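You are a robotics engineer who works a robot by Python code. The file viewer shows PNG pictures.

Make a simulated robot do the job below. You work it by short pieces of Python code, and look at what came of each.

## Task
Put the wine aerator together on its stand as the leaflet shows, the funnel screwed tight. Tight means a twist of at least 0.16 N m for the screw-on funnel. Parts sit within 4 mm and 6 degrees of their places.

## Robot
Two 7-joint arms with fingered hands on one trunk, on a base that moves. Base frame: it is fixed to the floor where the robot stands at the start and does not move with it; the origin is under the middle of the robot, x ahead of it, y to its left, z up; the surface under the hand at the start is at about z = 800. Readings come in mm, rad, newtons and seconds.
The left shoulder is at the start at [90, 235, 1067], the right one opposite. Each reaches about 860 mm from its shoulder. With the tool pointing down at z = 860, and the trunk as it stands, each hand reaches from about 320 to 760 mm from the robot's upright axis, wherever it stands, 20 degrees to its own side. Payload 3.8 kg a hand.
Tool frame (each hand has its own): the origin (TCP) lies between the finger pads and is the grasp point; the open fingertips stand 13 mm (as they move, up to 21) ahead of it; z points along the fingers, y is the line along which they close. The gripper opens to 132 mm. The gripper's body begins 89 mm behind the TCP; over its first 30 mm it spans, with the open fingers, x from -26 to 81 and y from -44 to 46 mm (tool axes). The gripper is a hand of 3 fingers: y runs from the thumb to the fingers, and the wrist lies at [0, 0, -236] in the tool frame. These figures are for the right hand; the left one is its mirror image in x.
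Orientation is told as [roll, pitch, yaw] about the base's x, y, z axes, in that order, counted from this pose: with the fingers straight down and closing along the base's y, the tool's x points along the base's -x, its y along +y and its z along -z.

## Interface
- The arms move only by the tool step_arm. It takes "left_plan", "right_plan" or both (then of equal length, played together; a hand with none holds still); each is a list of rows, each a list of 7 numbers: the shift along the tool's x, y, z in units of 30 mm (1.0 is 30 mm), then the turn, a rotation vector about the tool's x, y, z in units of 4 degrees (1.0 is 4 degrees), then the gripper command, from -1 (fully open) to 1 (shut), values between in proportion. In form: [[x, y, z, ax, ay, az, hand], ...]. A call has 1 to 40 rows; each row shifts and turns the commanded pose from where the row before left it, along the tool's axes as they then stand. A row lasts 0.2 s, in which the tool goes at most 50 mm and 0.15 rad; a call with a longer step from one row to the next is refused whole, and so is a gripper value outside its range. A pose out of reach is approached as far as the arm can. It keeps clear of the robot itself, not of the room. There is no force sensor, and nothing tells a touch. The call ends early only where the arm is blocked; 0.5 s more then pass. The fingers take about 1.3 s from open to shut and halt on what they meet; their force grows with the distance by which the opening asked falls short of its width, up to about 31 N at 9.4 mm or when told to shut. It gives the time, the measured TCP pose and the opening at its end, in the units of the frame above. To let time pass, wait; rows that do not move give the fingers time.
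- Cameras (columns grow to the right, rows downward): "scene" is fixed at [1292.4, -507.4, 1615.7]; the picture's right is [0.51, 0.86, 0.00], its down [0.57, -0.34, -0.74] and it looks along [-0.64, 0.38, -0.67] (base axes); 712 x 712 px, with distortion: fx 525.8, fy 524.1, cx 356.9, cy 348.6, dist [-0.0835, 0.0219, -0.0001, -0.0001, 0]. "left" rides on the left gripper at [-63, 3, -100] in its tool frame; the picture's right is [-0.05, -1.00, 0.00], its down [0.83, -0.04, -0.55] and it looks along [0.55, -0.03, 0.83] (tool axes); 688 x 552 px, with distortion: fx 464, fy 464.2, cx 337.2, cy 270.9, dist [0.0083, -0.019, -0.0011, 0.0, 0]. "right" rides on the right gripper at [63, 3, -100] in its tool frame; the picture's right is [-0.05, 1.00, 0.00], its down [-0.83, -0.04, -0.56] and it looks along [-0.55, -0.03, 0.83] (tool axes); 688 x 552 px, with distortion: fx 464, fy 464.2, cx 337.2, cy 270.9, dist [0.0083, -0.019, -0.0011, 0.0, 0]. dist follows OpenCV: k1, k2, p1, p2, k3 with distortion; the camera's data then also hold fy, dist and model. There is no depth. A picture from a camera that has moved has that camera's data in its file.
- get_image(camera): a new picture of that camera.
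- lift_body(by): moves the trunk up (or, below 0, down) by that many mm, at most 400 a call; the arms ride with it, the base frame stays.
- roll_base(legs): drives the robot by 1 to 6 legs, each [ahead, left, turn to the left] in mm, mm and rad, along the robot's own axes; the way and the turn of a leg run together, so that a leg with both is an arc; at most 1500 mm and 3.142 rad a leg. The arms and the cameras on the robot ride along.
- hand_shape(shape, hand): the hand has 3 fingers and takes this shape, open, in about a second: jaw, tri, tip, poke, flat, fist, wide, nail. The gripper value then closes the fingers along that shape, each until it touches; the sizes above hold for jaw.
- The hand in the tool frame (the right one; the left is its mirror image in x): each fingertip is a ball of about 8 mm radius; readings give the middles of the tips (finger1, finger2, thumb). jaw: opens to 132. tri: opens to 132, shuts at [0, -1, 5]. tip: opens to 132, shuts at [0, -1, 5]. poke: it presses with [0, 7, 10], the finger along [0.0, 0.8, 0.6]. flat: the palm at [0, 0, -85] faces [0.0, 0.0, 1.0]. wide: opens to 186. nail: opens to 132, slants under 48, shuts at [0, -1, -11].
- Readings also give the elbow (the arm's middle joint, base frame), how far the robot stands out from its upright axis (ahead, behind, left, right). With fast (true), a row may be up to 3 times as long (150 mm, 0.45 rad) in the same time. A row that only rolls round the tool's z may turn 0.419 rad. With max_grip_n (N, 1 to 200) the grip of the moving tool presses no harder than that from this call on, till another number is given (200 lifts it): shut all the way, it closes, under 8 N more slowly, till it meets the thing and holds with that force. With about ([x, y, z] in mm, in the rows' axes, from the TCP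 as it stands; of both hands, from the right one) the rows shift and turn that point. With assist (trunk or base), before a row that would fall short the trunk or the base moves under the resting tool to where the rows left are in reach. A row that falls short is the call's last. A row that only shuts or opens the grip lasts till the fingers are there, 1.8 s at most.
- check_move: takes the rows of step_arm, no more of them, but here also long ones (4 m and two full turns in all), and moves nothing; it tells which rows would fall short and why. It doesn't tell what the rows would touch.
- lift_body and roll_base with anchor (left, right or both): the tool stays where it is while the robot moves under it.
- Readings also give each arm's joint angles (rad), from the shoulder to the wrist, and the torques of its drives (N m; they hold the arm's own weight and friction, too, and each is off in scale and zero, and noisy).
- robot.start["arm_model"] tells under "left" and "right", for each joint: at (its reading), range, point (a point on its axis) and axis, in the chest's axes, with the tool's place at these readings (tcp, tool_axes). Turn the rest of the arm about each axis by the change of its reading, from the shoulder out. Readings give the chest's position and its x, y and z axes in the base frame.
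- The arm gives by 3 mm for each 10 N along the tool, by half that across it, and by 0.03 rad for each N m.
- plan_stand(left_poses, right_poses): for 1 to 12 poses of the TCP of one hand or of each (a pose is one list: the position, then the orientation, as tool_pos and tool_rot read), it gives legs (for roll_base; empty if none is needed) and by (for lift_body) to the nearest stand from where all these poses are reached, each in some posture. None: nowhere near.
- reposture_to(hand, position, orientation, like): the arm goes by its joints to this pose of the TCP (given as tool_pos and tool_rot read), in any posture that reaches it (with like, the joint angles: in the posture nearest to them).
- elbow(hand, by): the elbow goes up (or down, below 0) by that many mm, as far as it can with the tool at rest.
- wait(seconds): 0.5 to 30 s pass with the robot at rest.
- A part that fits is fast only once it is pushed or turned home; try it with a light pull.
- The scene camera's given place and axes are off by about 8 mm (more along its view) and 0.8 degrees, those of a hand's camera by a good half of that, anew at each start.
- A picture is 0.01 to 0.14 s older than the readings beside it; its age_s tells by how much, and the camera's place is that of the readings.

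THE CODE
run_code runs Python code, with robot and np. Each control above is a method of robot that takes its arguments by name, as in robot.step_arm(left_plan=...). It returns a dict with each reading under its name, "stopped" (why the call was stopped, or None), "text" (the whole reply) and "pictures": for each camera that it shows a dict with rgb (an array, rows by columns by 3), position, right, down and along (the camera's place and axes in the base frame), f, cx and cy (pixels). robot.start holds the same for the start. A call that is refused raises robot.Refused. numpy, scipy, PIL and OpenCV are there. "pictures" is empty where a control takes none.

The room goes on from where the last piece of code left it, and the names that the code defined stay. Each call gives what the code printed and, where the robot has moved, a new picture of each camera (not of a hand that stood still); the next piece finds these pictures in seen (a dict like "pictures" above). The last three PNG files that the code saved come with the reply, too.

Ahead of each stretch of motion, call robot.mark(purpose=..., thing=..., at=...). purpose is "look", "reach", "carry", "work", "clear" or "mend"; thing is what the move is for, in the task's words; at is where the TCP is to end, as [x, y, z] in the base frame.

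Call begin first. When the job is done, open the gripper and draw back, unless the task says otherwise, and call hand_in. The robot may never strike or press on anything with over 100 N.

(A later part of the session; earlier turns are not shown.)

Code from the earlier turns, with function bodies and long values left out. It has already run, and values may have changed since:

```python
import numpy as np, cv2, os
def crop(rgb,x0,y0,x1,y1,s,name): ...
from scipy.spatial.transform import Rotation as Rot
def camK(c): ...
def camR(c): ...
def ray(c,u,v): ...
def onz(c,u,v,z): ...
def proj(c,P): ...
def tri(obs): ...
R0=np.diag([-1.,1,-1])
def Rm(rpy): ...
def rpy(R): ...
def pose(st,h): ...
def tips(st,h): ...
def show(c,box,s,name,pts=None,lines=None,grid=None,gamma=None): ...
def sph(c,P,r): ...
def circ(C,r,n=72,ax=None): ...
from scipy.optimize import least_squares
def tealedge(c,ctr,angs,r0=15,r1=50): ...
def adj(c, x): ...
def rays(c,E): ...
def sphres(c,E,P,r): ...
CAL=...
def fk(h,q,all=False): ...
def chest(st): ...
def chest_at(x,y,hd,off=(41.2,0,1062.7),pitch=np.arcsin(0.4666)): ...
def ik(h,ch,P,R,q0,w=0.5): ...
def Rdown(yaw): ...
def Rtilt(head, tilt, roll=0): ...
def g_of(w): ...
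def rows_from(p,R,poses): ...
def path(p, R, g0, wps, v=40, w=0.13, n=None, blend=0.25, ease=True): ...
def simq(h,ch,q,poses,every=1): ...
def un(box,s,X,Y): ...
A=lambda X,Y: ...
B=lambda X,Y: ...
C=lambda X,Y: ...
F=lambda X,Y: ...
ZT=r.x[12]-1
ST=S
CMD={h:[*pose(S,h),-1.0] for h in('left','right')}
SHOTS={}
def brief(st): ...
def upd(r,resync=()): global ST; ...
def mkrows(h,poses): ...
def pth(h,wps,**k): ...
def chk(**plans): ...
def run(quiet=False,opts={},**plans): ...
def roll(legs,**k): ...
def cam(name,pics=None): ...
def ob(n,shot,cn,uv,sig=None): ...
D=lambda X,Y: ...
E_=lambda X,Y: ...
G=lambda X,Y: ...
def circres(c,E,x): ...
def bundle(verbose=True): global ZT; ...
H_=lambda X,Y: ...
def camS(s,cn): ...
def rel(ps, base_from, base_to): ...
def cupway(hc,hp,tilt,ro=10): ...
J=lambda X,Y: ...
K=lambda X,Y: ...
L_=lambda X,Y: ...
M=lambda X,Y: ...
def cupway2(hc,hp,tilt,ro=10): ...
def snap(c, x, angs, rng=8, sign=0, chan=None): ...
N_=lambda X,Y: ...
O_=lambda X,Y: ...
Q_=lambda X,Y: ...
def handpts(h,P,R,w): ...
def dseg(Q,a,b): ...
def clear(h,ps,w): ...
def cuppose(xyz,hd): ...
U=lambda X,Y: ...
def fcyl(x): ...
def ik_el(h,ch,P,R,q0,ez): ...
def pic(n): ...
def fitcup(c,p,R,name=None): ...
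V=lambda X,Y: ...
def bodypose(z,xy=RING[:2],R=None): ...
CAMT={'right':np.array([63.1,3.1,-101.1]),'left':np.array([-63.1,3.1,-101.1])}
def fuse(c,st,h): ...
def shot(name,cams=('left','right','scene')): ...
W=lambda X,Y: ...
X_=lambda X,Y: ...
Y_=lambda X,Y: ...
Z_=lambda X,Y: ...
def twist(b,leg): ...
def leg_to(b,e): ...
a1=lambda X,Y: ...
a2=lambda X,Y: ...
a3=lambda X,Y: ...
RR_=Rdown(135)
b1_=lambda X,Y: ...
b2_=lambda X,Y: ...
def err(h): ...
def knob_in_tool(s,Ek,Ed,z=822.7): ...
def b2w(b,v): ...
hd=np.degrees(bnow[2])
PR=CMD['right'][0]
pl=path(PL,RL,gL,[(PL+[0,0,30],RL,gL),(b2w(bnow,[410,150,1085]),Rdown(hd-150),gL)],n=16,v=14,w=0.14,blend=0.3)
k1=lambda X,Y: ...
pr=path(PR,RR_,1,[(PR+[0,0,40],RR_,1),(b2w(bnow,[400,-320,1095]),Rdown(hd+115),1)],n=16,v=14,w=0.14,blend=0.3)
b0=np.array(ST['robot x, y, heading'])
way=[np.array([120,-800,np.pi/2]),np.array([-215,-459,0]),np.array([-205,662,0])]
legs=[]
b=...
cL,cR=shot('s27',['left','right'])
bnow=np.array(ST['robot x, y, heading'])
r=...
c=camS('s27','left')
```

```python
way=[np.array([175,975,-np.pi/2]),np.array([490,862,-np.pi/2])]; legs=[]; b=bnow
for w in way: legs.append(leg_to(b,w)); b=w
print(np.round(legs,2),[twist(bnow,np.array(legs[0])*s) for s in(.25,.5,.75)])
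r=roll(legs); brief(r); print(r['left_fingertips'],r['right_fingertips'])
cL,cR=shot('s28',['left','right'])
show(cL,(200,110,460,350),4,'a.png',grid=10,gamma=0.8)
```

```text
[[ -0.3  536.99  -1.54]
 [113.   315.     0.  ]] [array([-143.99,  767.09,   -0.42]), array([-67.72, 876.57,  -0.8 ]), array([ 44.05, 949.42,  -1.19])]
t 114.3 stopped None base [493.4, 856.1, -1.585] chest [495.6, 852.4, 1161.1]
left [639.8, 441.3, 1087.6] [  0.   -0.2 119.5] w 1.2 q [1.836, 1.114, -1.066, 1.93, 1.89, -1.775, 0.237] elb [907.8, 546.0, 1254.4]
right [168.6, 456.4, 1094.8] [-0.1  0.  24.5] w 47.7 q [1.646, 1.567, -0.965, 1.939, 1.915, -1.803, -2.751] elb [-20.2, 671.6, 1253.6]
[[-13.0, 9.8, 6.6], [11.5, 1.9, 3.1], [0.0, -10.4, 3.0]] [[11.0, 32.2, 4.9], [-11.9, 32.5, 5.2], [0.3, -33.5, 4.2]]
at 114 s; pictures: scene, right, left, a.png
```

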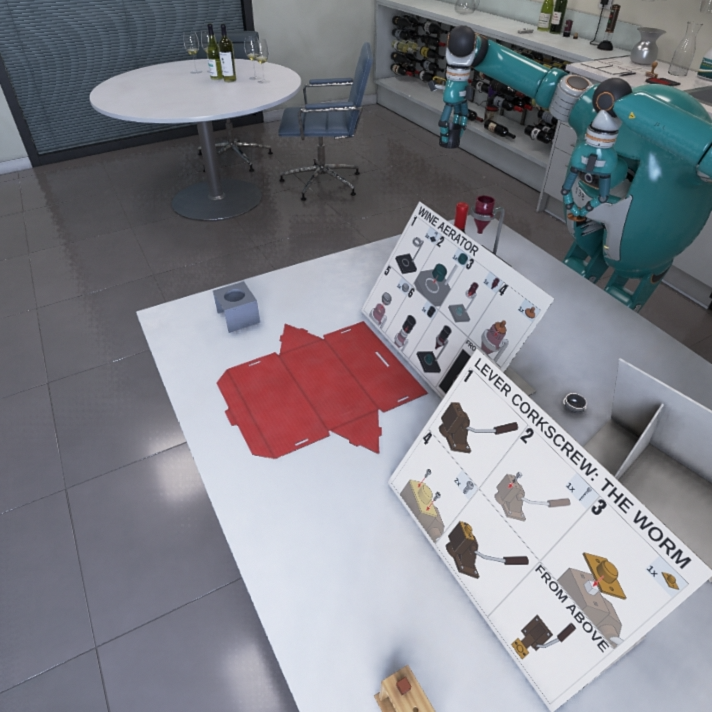

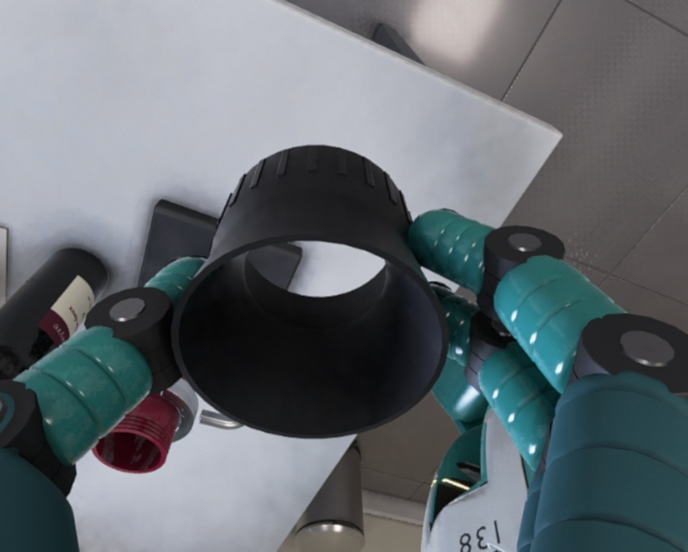

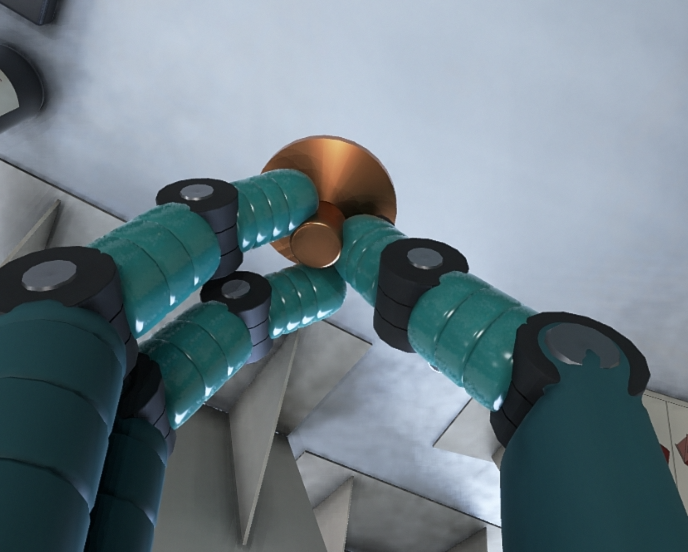

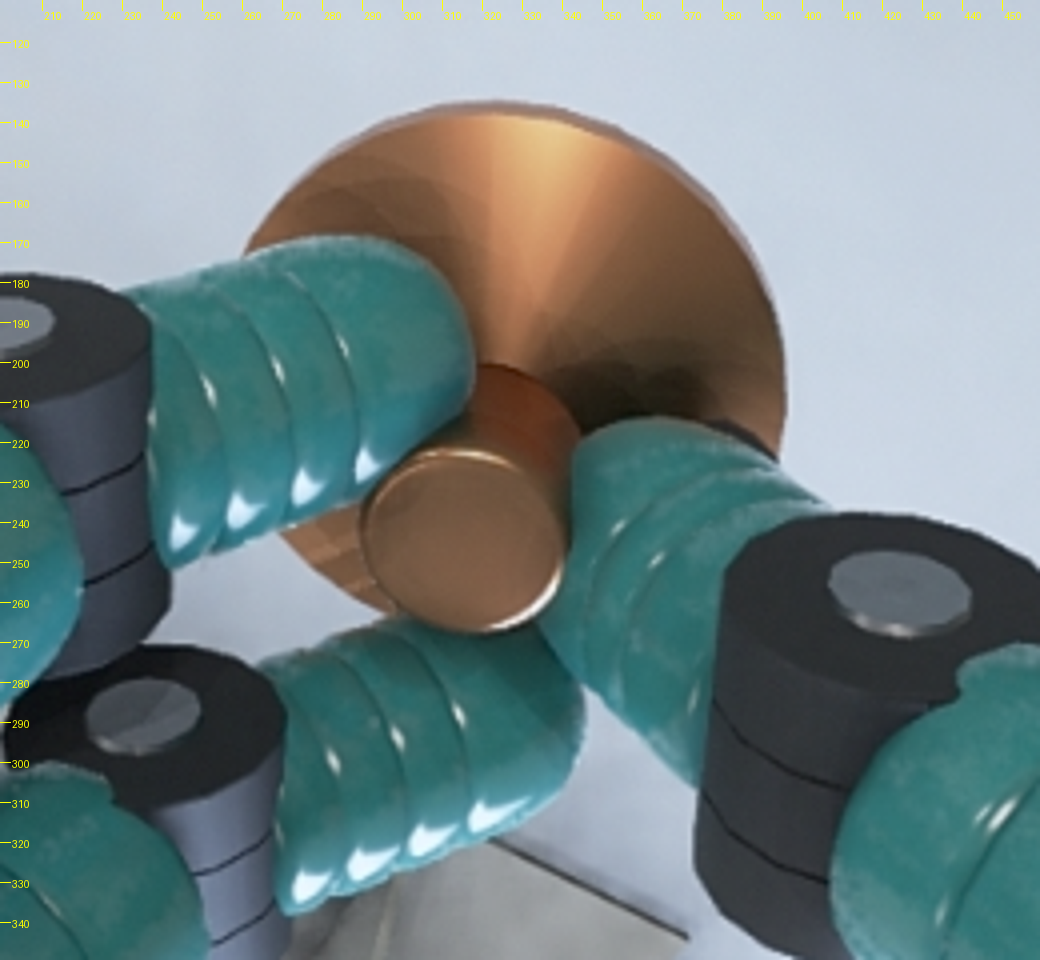

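```python
def camtool(h):
    # calibrated hand camera expressed in the tool frame
    c=dict(SHOTS['s0'][0][h]); 
    M_=np.mean([camR(SHOTS[s][0][h])@pose(SHOTS[s][1],h)[1] for s in SHOTS if h in SHOTS[s][0] and h+'_tool_pos' in SHOTS[s][1]],axis=0); U_,_,Vt=np.linalg.svd(M_); M_=U_@Vt
    c['position']=CAMT[h].copy(); c['right'],c['down'],c['along']=M_; return adj(c,CAL[h])
CT={h:camtool(h) for h in('left','right')}
def inframe(c,o,Rr):
    c2=dict(c); c2['position']=Rr.T@(c['position']-o); c2['right'],c2['down'],c2['along']=camR(c)@Rr; return c2
def partR(x): return Rot.from_rotvec([x[3],x[4],0]).as_matrix()@R0     # part axes in the tool frame (part z up = tool -z)
def fitpart(h,circles,x0,wt=0):
    f=lambda x:np.r_[np.concatenate([circres(inframe(CT[h],x[:3],partR(x)),E,np.array([0,0,z,r])) for E,z,r in circles]),wt*x[3:]]
    r=least_squares(f,np.array(x0,float)); return r.x,r.fun
def toolpart(x): return 'pos %s tilt(deg) %s'%(x[:3],np.degrees(x[3:]))
k1=lambda X,Y:un((200,110),4,X,Y); KK=lambda L:[k1(*q) for q in L]
x25,e=fitpart('left',[(KK([(393,520),(610,522),(502,622),(430,597),(578,595)]),21.2,6.5),(KK([(510,97),(803,370),(690,158),(330,152),(255,243),(305,537),(345,575)]),2,19.5)],[-4.5,0,21,0,0]); print(toolpart(x25),e)
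x28,e=fitpart('left',[(KK([(358,535),(572,537),(475,633),(398,606),(545,603)]),21.2,6.5),(KK([(495,113),(787,390),(680,177),(320,167),(245,252),(283,532),(335,582),(390,612)]),2,19.5)],[-4.5,0,21,0,0]); print(toolpart(x28),e)
x28b,e=fitpart('left',[(KK([(358,535),(572,537),(475,633),(398,606),(545,603)]),21.2,6.5),(KK([(495,113),(787,390),(680,177),(320,167),(245,252),(283,532),(335,582),(390,612)]),2,19.5)],[-4.5,0,21,0,0]); 
for x in(x25,x28): print('knob mid',x[:3]+partR(x)@[0,0,16])
```

```text
pos [-5.04 -0.39 19.98] tilt(deg) [ 0.92 -0.23] [ 0.42  0.19 -0.24 -0.05  0.15 -0.29 -0.01  0.36 -0.57  0.42  0.51 -0.54  0.   -0.  ]
pos [-3.82  0.34 20.17] tilt(deg) [4.81 0.65] [ 0.37  0.27 -0.56 -0.01  0.34 -0.21  0.44 -0.54  0.25  0.11  0.15 -0.29  0.06  0.    0.  ]
knob mid [-4.98 -0.13  3.98]
knob mid [-4.    1.68  4.23]
at 114 s; pictures: none, as the robot has not moved
```

```python
DIF=np.r_[x28[:3],np.radians([4.2,0.8])]
def partpose(x,xyz,yaw,g):
    R=Rdown(yaw)@Rot.from_rotvec([x[3],x[4],0]).as_matrix().T; return (np.array(xyz,float)-R@x[:3],R,g)
RIM=np.array([391.1,407.0,1007.3]); gL=CMD['left'][2]
ps=pth('left',[partpose(DIF,[450,414,1050],120,gL),partpose(DIF,[391.1,407,1036],120,gL),partpose(DIF,[391.1,407,1015.5],120,gL)],v=32,blend=0.2); print(len(ps))
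chk(left=ps)
robot.mark(purpose='carry',thing='diffuser',at=partpose(DIF,[391.1,407,998.5],120,gL)[0].tolist())
r=run(left=ps); brief(r); print(r['left_fingertips'])
cL,cS=shot('s29',['left','scene']); p,R=pose(ST,'left'); print('disc',p+R@DIF[:3])
show(cL,(200,90,460,330),4,'a.png',grid=10,gamma=0.7,lines=[proj(cL,circ(RIM,23.4)),proj(cL,circ(RIM,20.3))])
```

```text
10
every row is in reach
left fingertips at the last pose, as now bent (base frame): [[380.0, 410.0, 1029.0], [399.0, 393.0, 1031.0], [403.0, 410.0, 1029.0]]
left err [ 1.28  0.64 -0.44] [-0.06 -0.12 -0.11]
t 116.7 stopped None base [493.7, 856.0, -1.585] chest [496.9, 851.2, 1159.4]
left [396.0, 405.0, 1035.1] [  4.1  -0.7 119.9] w 0.9 q [1.955, 0.419, -1.194, 1.386, 1.693, -1.623, 0.363] elb [695.5, 484.4, 1229.4]
right [169.3, 455.3, 1093.7] [ 0.1  0.1 24.5] w 47.7 q [1.649, 1.567, -0.963, 1.941, 1.916, -1.805, -2.749] elb [-21.2, 673.4, 1250.5]
[[-13.0, 9.8, 6.6], [11.5, 1.9, 3.1], [0.0, -10.4, 3.0]]
disc [ 392.42  407.63 1015.05]
at 117 s; pictures: scene, left, a.png
```

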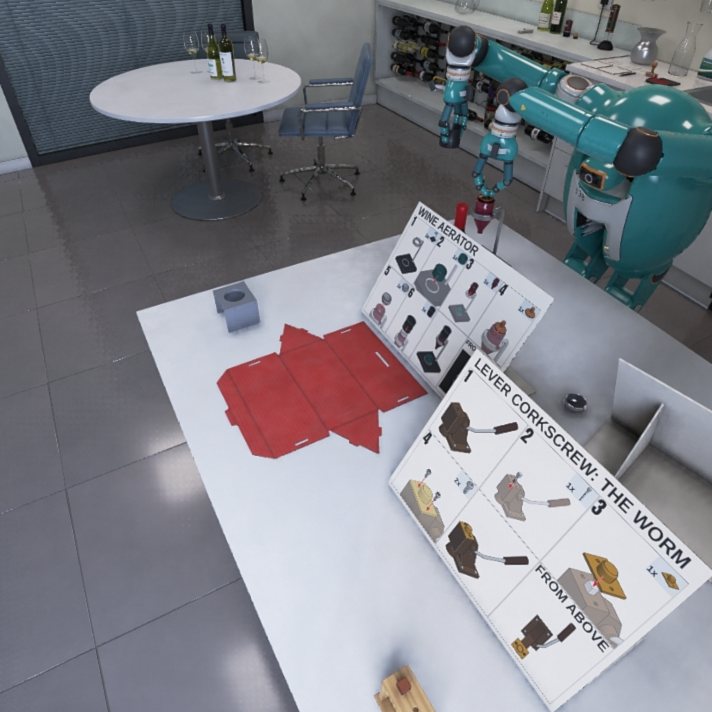

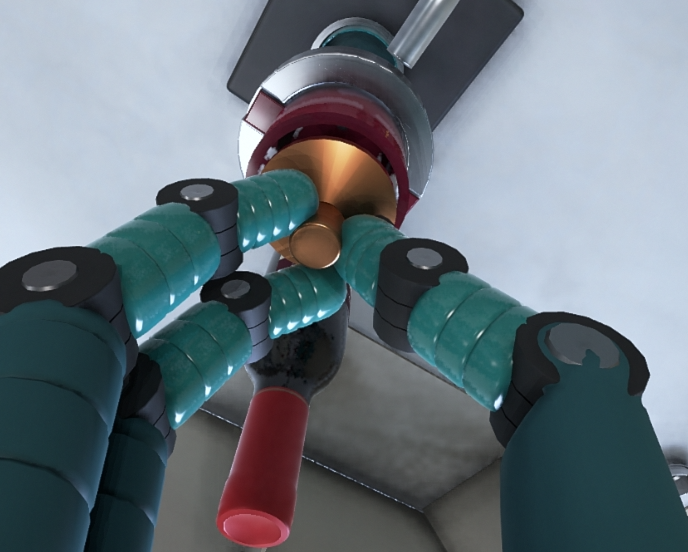

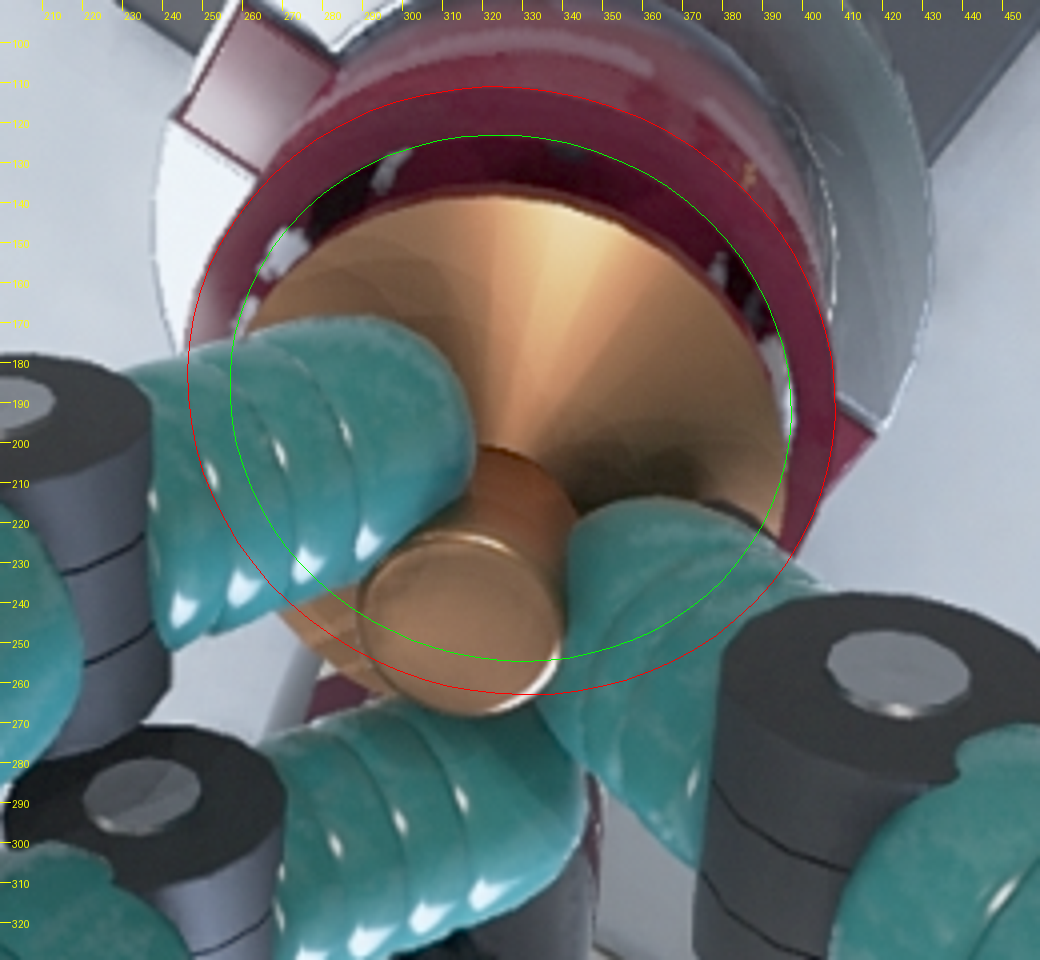

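```python
k1=lambda X,Y:un((200,90),4,X,Y)
x29,e=fitpart('left',[(KK([(355,620),(567,622),(472,717),(395,690),(541,686)]),21.2,6.5),(KK([(495,195),(786,470),(680,261),(320,249),(247,330),(279,612),(335,667),(385,695)]),2,19.5)],DIF); print(toolpart(x29),e)
def tool2world(c,h,P):
    # a tool-frame point placed in the world by this picture's camera
    return c['position']+camR(c).T@(camR(CT[h])@(np.array(P)-CT[h]['position']))
disc=tool2world(cL,'left',x29[:3]); print('disc',disc)
Ei=KK([(495,134),(620,163),(720,240),(790,400),(370,168),(275,240),(236,318)]); Eo=KK([(495,87),(186,340),(230,215),(836,400),(815,515)])
r=least_squares(lambda x:np.r_[circres(cL,Ei,np.r_[x,20.3]),circres(cL,Eo,np.r_[x,23.5]),(x[2]-1007.3)/1.0],RIM); print('rim',r.x,r.fun); rimc=r.x; print('offset',disc-rimc)
k_=x29[:3]+partR(x29)@[0,0,17]; print('knob',k_,[np.linalg.norm((np.array(t)-k_)[:2]) for t in ST['left_fingertips']])
```

```text
pos [-3.7   0.38 19.77] tilt(deg) [5.38 1.06] [ 0.67  0.5  -0.75 -0.05  0.38 -0.44  0.57 -0.58  0.26  0.2   0.17 -0.31 -0.01  0.    0.  ]
disc [ 391.62  406.9  1015.01]
rim [ 390.95  406.97 1007.83] [-0.59 -0.1   0.61 -0.22  0.85 -0.23 -0.08  0.13  0.3  -0.85 -0.25 -0.29  0.53]
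offset [ 0.67 -0.07  7.18]
knob [-4.02  1.97  2.85] [np.float64(11.915776158528416), np.float64(15.515993340052486), np.float64(13.007871919243664)]
at 117 s; pictures: none, as the robot has not moved
```

```python
P,R,g=CMD['left']
r=run(left=[(P+[-0.5,0,-3],R,g),(P+[-0.7,0.05,-5.8],R,g)])
cL,=shot('s30',['left']); disc=tool2world(cL,'left',x29[:3]); print('disc',disc)
show(cL,(200,90,460,330),4,'a.png',grid=10,gamma=0.6,lines=[proj(cL,circ(rimc,23.5)),proj(cL,circ(rimc,20.3))])
```

```text
left err [ 0.58  0.39 -3.04] [-0.02  0.04 -0.16]
disc [ 391.1   407.46 1007.06]
at 118 s; pictures: scene, left, a.png
```

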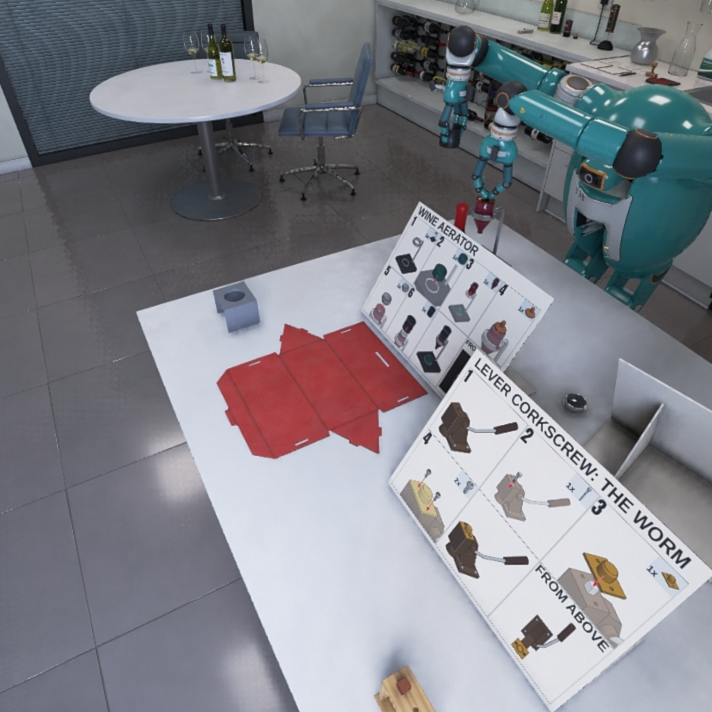

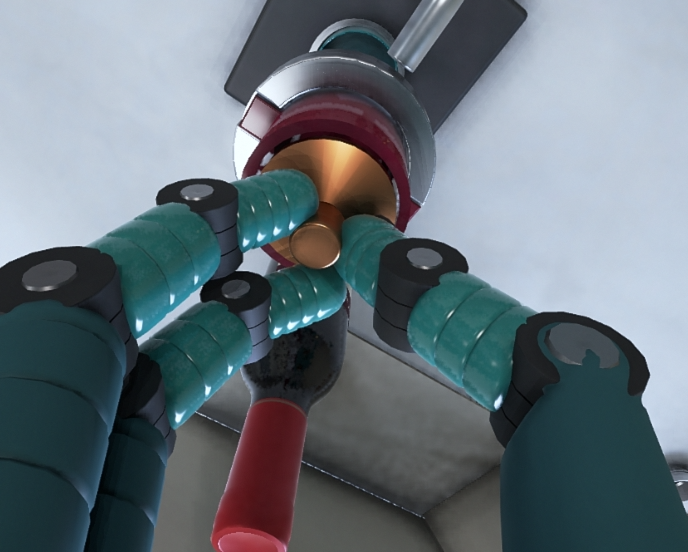

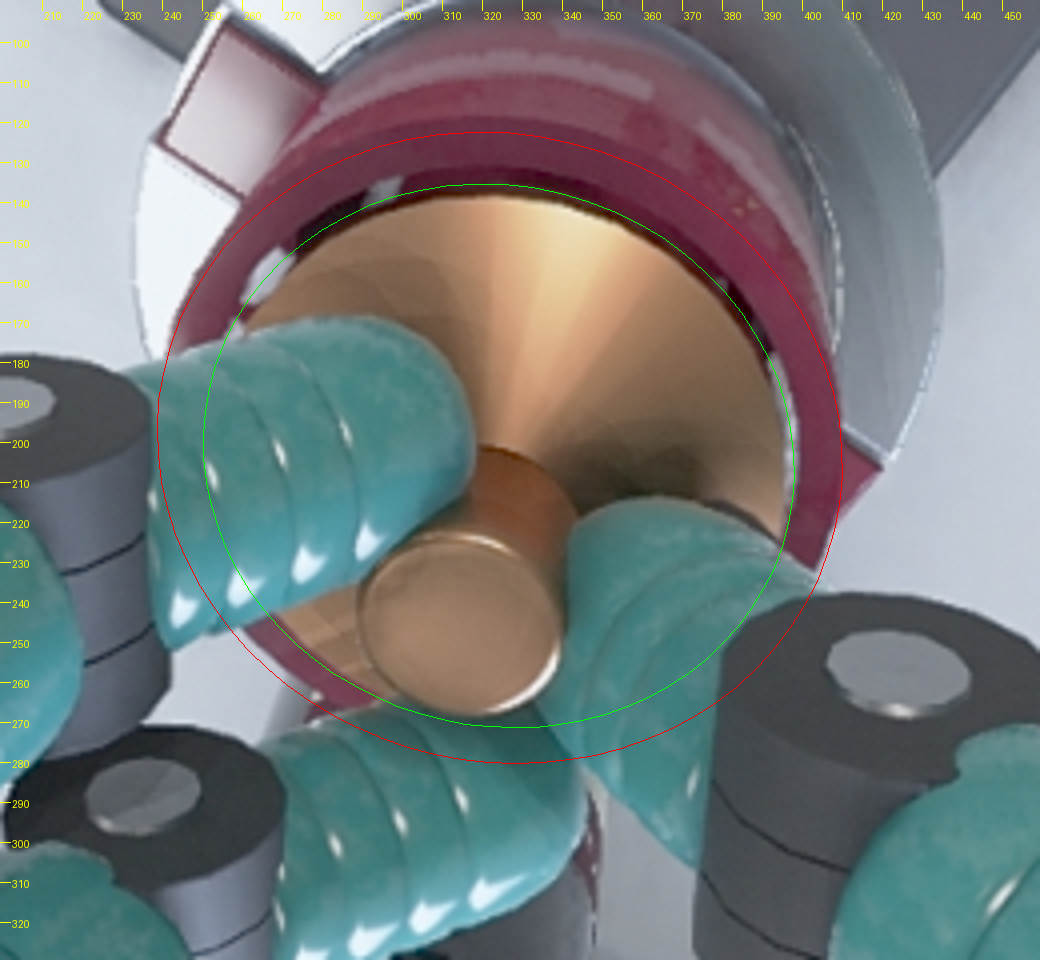

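```python
Ei=KK([(490,166),(797,450),(222,328),(290,233),(390,180),(640,205),(745,305)]); Eo=KK([(490,115),(166,350),(841,450),(815,570),(238,634),(303,706)])
r=least_squares(lambda x:np.r_[circres(cL,Ei,np.r_[x,20.3]),circres(cL,Eo,np.r_[x,23.5])],RIM); print('rim',r.x,r.fun); off=disc-r.x; print('offset',off)
if np.hypot(*off[:2])<1.2:
    P,R,g=CMD['left']; d=np.r_[-off[:2]*0.8,0]; dz=off[2]+8.5
    r=run(left=[(P+d+[0,0,-dz*s],R,g) for s in(0.15,0.45,0.75,1)]); print(r['left_fingertips'],tips(r,'left'))
    cL,=shot('s31',['left']); print('disc',tool2world(cL,'left',x29[:3]))
    show(cL,(200,90,460,330),4,'a.png',grid=10,gamma=0.6,lines=[proj(cL,circ(rimc,23.5)),proj(cL,circ(rimc,20.3))])
```

```text
rim [ 390.22  408.03 1008.87] [-0.6  -0.42  0.73 -0.34 -0.36 -0.98  0.26 -0.15  1.76  0.76  1.04  0.44 -2.86]
offset [ 0.88 -0.57 -1.82]
left err [ 0.88 -0.26 -1.35] [-0.02  0.04 -0.16]
[[-13.0, 9.8, 6.6], [11.5, 1.9, 3.1], [0.0, -10.4, 3.0]] [[ 378.79  410.85 1016.03]
 [ 398.05  393.6  1018.59]
 [ 402.98  409.69 1017.94]]
disc [ 390.32  407.5  1001.94]
at 119 s; pictures: scene, left, a.png
```

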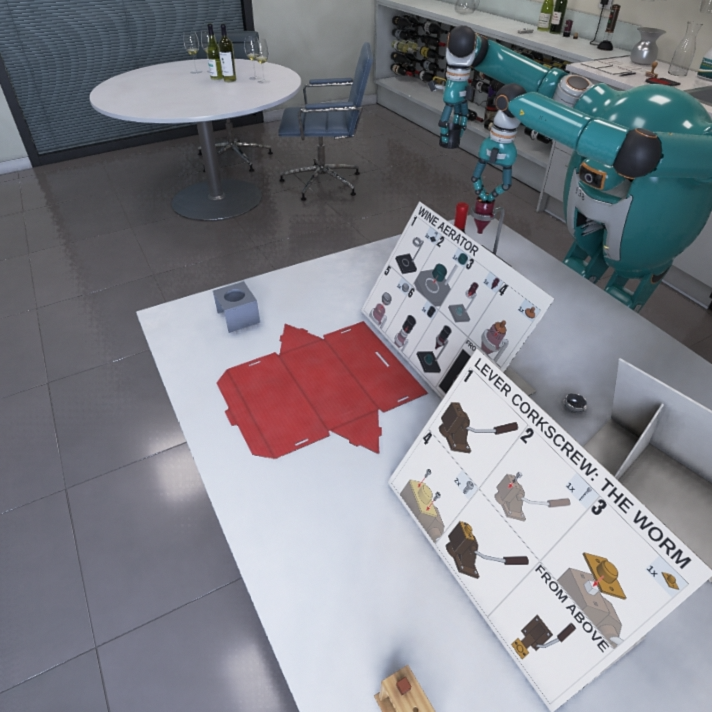

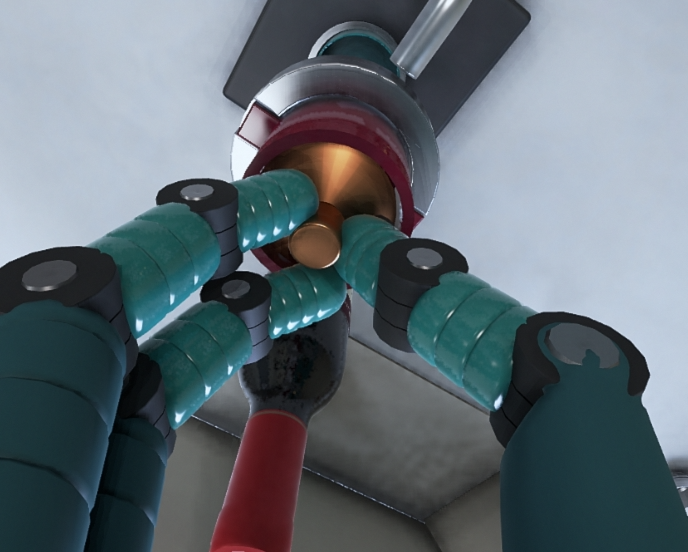

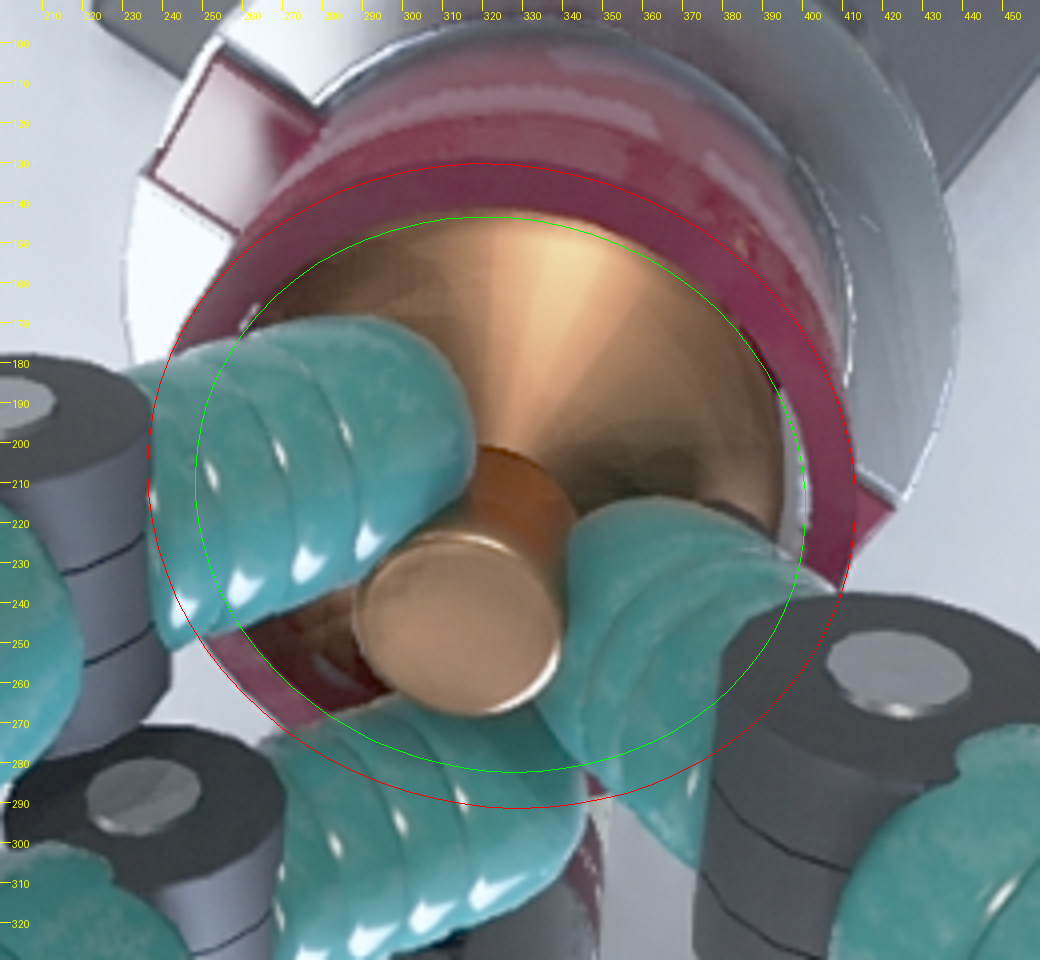

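```python
P,R,g=CMD['left']; P=P+[0,0,-2.3]
r=run(left=[(P,R,g),(P,R,g_of(15))]); print(r['left_fingertips'],tips(r,'left'))
cL,=shot('s32',['left'])
show(cL,(200,90,460,330),4,'a.png',grid=10,gamma=0.6)
```

```text
left err [ 0.78  0.74 -0.65] [-0.02  0.04 -0.11]
[[-12.7, 16.4, 5.2], [12.3, 13.7, 5.1], [0.2, -15.8, 2.7]] [[ 373.23  408.33 1016.3 ]
 [ 388.02  387.99 1015.86]
 [ 407.66  413.22 1016.24]]
at 120 s; pictures: scene, left, a.png
```

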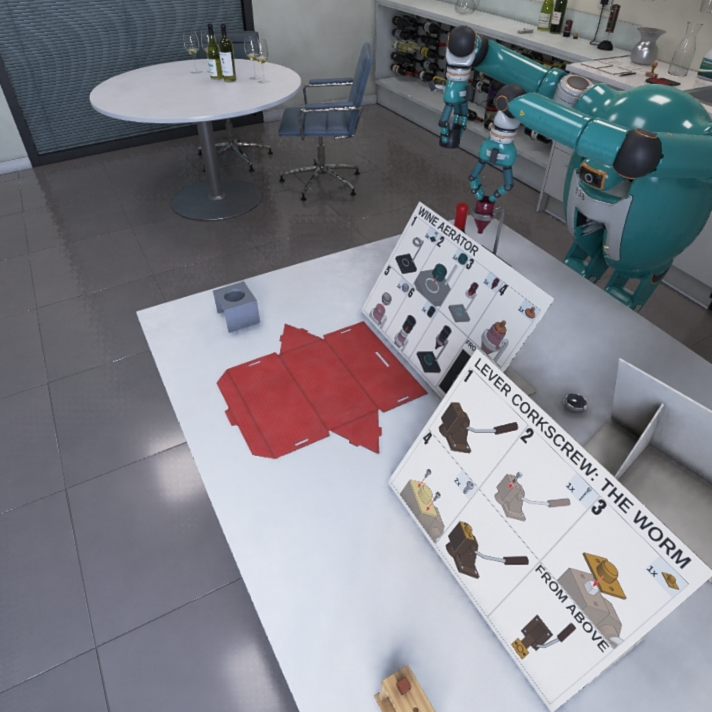

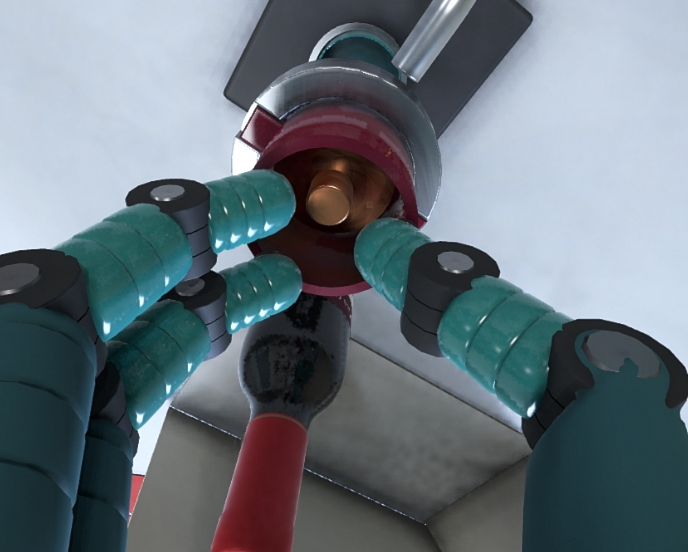

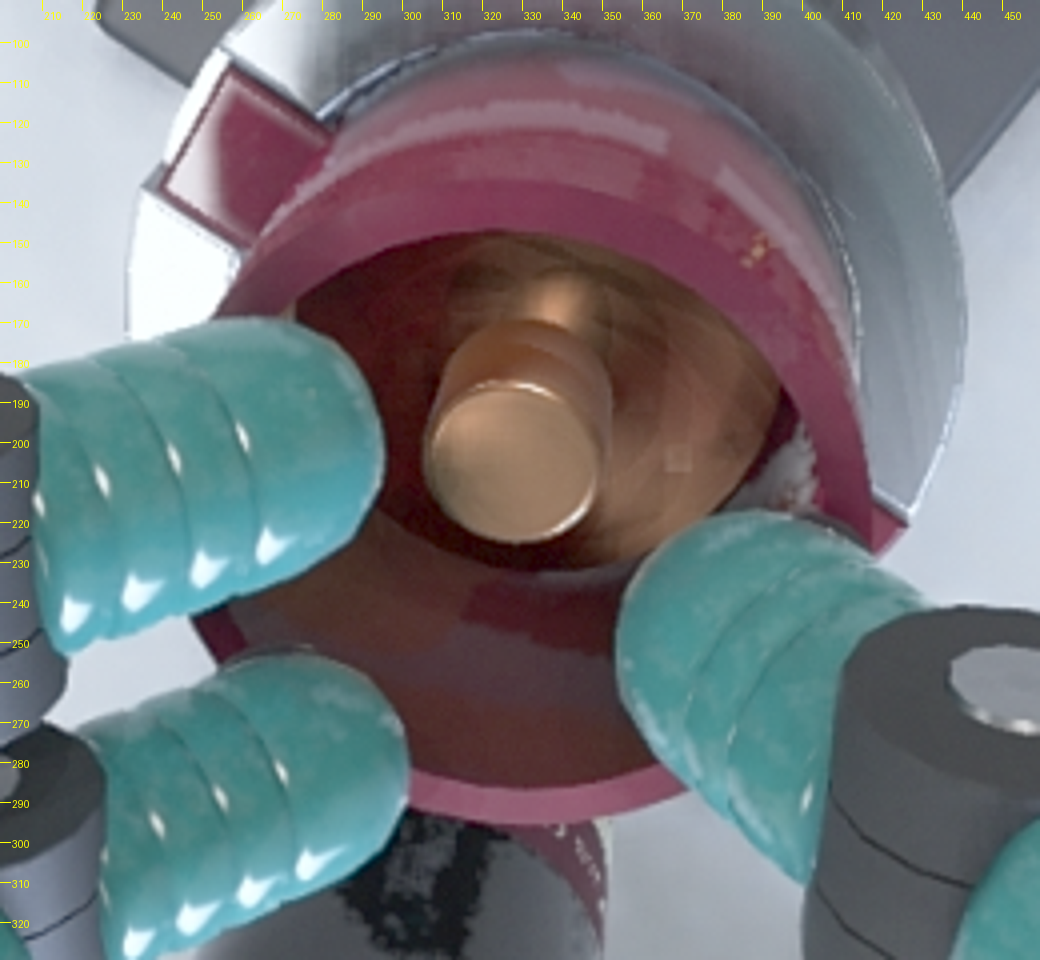

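```python
Ei=KK([(505,230),(300,300),(700,290),(800,420),(520,787),(415,772),(650,770)]); Eo=KK([(505,180),(225,305),(860,430),(872,520),(530,824),(410,810),(670,797),(193,620)])
r=least_squares(lambda x:np.r_[circres(cL,Ei,np.r_[x,20.3]),circres(cL,Eo,np.r_[x,23.5])],RIM); print('rim',r.x,r.fun); rimc=r.x
def fitworld(c,circles,x0,prior=None):
    f=lambda x:np.r_[np.concatenate([circres(inframe(c,x[:3],Rot.from_rotvec([x[3],x[4],0]).as_matrix()),E,np.array([0,0,z,r])) for E,z,r in circles]),([] if prior is None else prior(x))]
    r=least_squares(f,np.array(x0,float)); sd=np.sqrt(np.diag(np.linalg.pinv(r.jac.T@r.jac)))*0.5; return r.x,r.fun,sd
x,e,sd=fitworld(cL,[(KK([(423,460),(603,462),(515,544),(450,519),(578,520)]),21.2,6.5),(KK([(520,320),(455,350),(590,352)]),11.3,6.4),(KK([(550,571),(620,562),(740,485),(780,400),(400,522),(460,553)]),2,19.5)],[391,407,976,0,0],lambda x:(x[:2]-rimc[:2])/1.0)
print(x[:3],np.degrees(x[3:]),e,sd[:3],np.degrees(sd[3:]),'depth',rimc[2]-x[2])
Rr=Rot.from_rotvec([x[3],x[4],0]).as_matrix(); c2=inframe(cL,x[:3],Rr)
show(cL,(200,90,460,330),4,'a.png',gamma=0.5,lines=[proj(c2,circ([0,0,2],19.5)),proj(c2,circ([0,0,21.2],6.5)),proj(cL,circ(rimc,23.5))])
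```

```text
rim [ 391.45  406.97 1007.81] [-0.41 -0.23 -1.24  0.31  0.47 -0.77 -0.68  0.48  0.59  0.09  0.45  0.3  -1.16  0.85  0.39]
[390.4  407.14 975.8 ] [ 1.37 -0.26] [ 0.65 -0.02 -0.39 -0.35 -0.06 -0.45 -0.81  0.12 -0.04 -0.07 -0.26  0.27 -0.02  0.21 -1.05  0.17] [0.16 0.26 0.56] [0.31 0.36] depth 32.01191162810926
at 120 s; pictures: a.png
```

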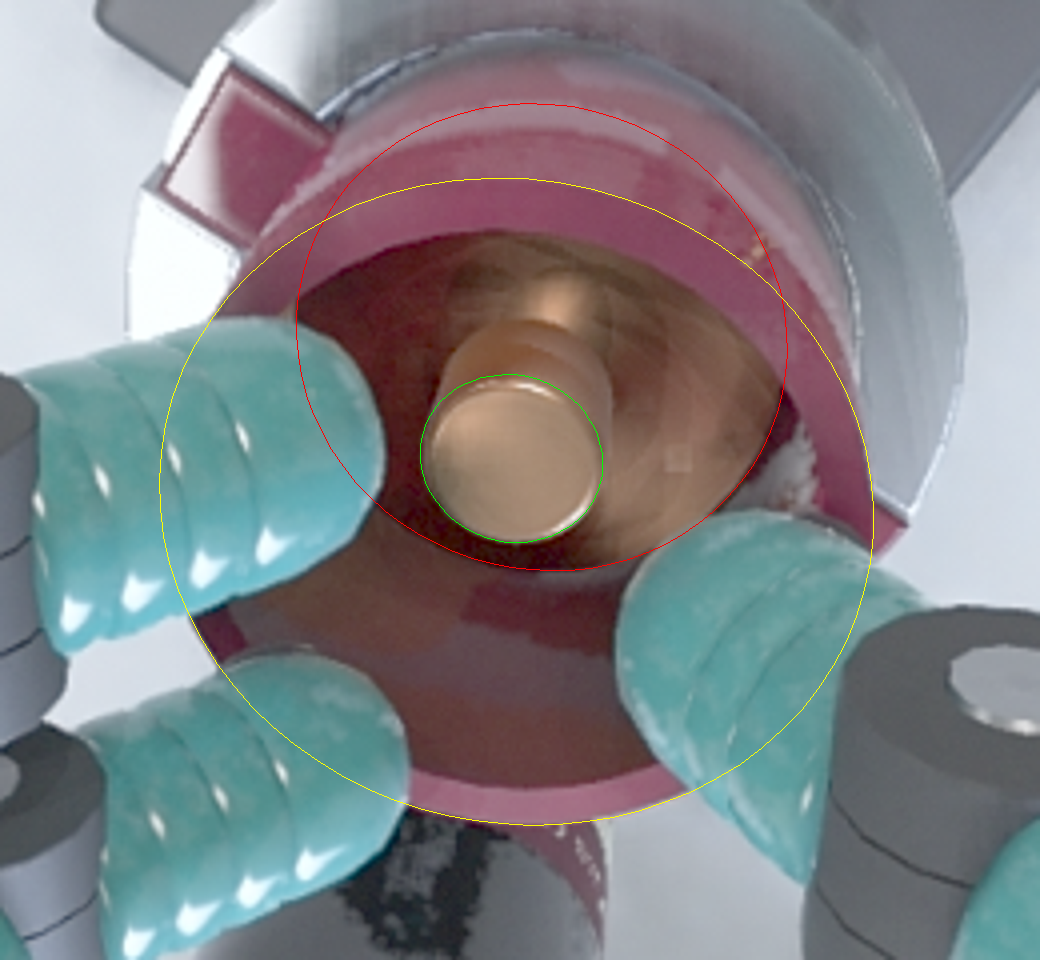

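```python
cs2=cam('scene',SHOTS['s17'][0])
show(cs2,(480,280,712,480),4.5,'a.png',grid=10)
show(cs2,(556,384,594,420),24,'b.png',grid=5,gamma=0.7)
def onx(c,u,v,x):
    d=ray(c,u,v); o=np.array(c['position']); return o+d*(x-o[0])/d[0]
f3=onz(cs2,612,419,ZT); print('L3 bottom',f3,'top',onx(cs2,620,358,f3[0]),'foot',onz(cs2,583,446,ZT))
f1=onz(cs2,536,394,ZT); print('L1 foot',f1,'top',onx(cs2,553,298,f1[0]),'top-left',onx(cs2,419,202,415))
c=camS('s28','left'); print([onz(c,*uv,ZT) for uv in[(372,345),(433,446),(470,398),(305,451)]])
c=camS('s29','left'); print(onz(c,682,478,ZT+12))
```

```text
L3 bottom [968.43 295.2  801.  ] top [ 968.43  206.18 1015.86] foot [984.91 189.19 801.  ]
L1 foot [835.97 208.31 801.  ] top [ 835.97  160.17 1073.69] top-left [ 415.    175.42 1065.8 ]
[array([829.43, 213.96, 801.  ]), array([998.83, 107.97, 801.  ]), array([978.33, 205.37, 801.  ]), array([860.89,   8.59, 801.  ])]
[902.37 262.87 813.  ]
at 120 s; pictures: a.png, b.png
```

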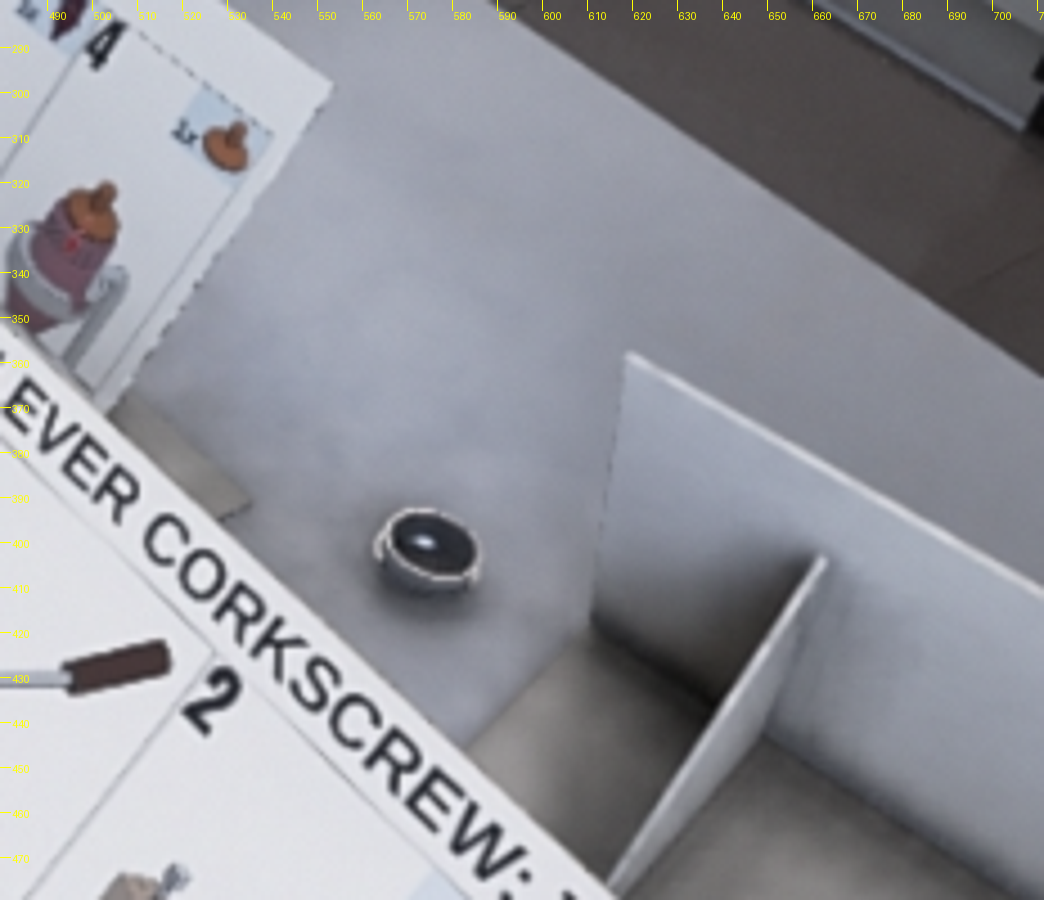

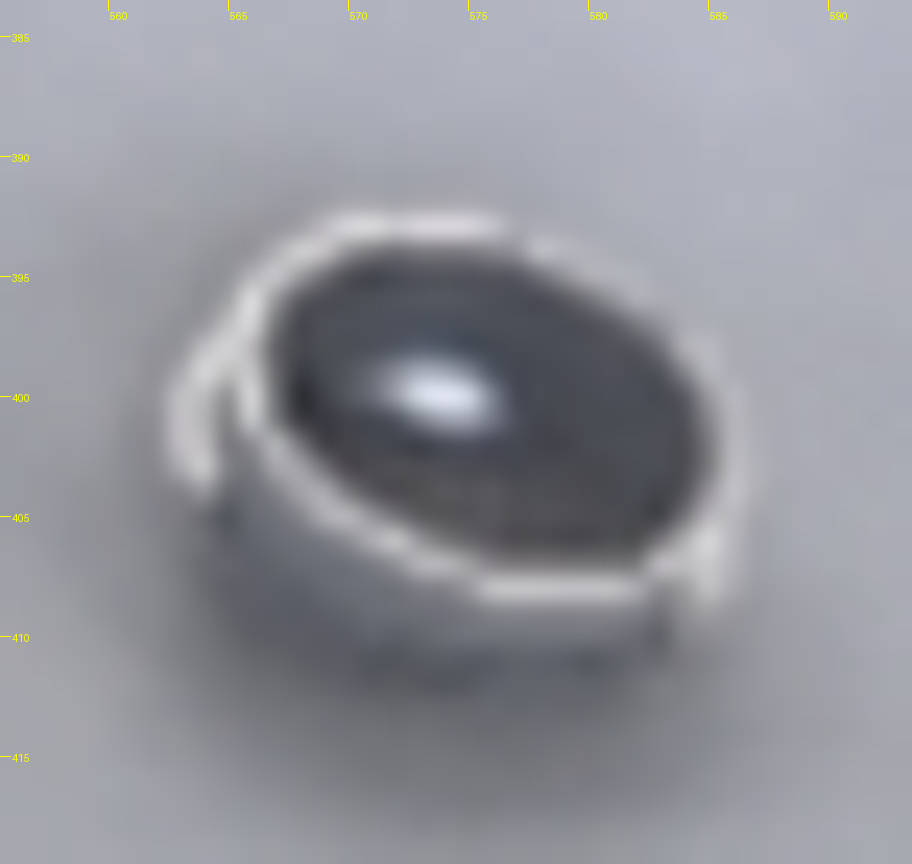

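```python
s1_=lambda X,Y:un((556,384),24,X,Y)
Es=[s1_(*p) for p in[(240,340),(745,450),(420,210),(560,600),(280,470),(400,552),(640,280),(690,560),(290,250)]]
for z in(815,820,825):
    r=least_squares(lambda x:circres(cs2,Es,np.r_[x[:2],z,x[2]]),[900,255,21]); print(z,r.x)
def clear2(h,ps,w):
    out=clear(h,ps,w)
    for i,(P,R,g) in enumerate(ps):
        Q,r=handpts(h,P,R,w)
        for k,v in {'L3':dseg(Q,[968,295,801],[984,190,1036])-r,'L1':np.minimum(dseg(Q,[832,10,801],[832,165,1072]),dseg(Q,[415,176,1066],[832,165,1072]))-r}.items():
            if k not in out or v.min()<out[k][0]: out[k]=(round(float(v.min()),1),i,int(v.argmin()))
    return out
RS=Rdown(130); P,R,g=CMD['left']
ps=pth('left',[(P+[0,0,45],R,g_of(20)),(np.array([560,420,1060.]),Rdown(123),g_of(45)),(np.array([850,330,950.]),RS,g_of(66)),(np.array([899,256,885.]),RS,g_of(66))],v=45,blend=0.22)
print(len(ps),clear2('left',ps[2:],66),clear2('left',[(np.array([899,256,822.]),RS,0)],66)); c_=chk(left=ps+[(np.array([899,256,818.]),RS,0)])
if 'every row' in c_['text']:
    robot.mark(purpose='reach',thing='sieve',at=[899,256,822])
    r=run(left=ps); brief(r)
    cL,=shot('s33',['left']); u=proj(cL,[899,256,812])[0].astype(int); bL=(u[0]-90,u[1]-90,u[0]+90,u[1]+90); print(bL); show(cL,bL,5.5,'a.png',grid=10,gamma=0.8)
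```

```text
815 [899.69 256.47  22.04]
820 [902.12 251.69  21.9 ]
825 [904.54 246.92  21.76]
16 {'post': (88.9, 0, 4), 'ring': (76.6, 0, 4), 'bottle': (65.5, 0, 0), 'table': (71.0, 13, 0), 'L3': (39.1, 13, 8), 'L1': (77.1, 13, 14)} {'post': (446.9, 0, 17), 'ring': (411.9, 0, 17), 'bottle': (355.0, 0, 17), 'table': (8.0, 0, 0), 'L3': (21.5, 0, 9), 'L1': (68.9, 0, 15)}
every row is in reach
left fingertips at the last pose, as now bent (base frame): [[879.0, 255.0, 812.0], [896.0, 238.0, 812.0], [911.0, 266.0, 814.0]]
left err [ 2.2 -1.2 -0.7] [ 0.07 -0.17 -0.28]
t 123.9 stopped None base [493.6, 856.0, -1.585] chest [495.8, 852.1, 1159.2]
left [901.2, 254.8, 884.3] [ -0.2   0.1 129.7] w 65.3 q [1.471, 1.082, -1.227, 0.963, 1.602, -1.463, -0.668] elb [933.4, 550.1, 1151.8]
right [169.1, 455.4, 1093.8] [-0.1  0.1 24.5] w 47.7 q [1.649, 1.569, -0.963, 1.941, 1.916, -1.805, -2.749] elb [-19.9, 671.0, 1253.8]
(np.int64(240), np.int64(59), np.int64(420), np.int64(239))
at 124 s; pictures: scene, left, a.png
```

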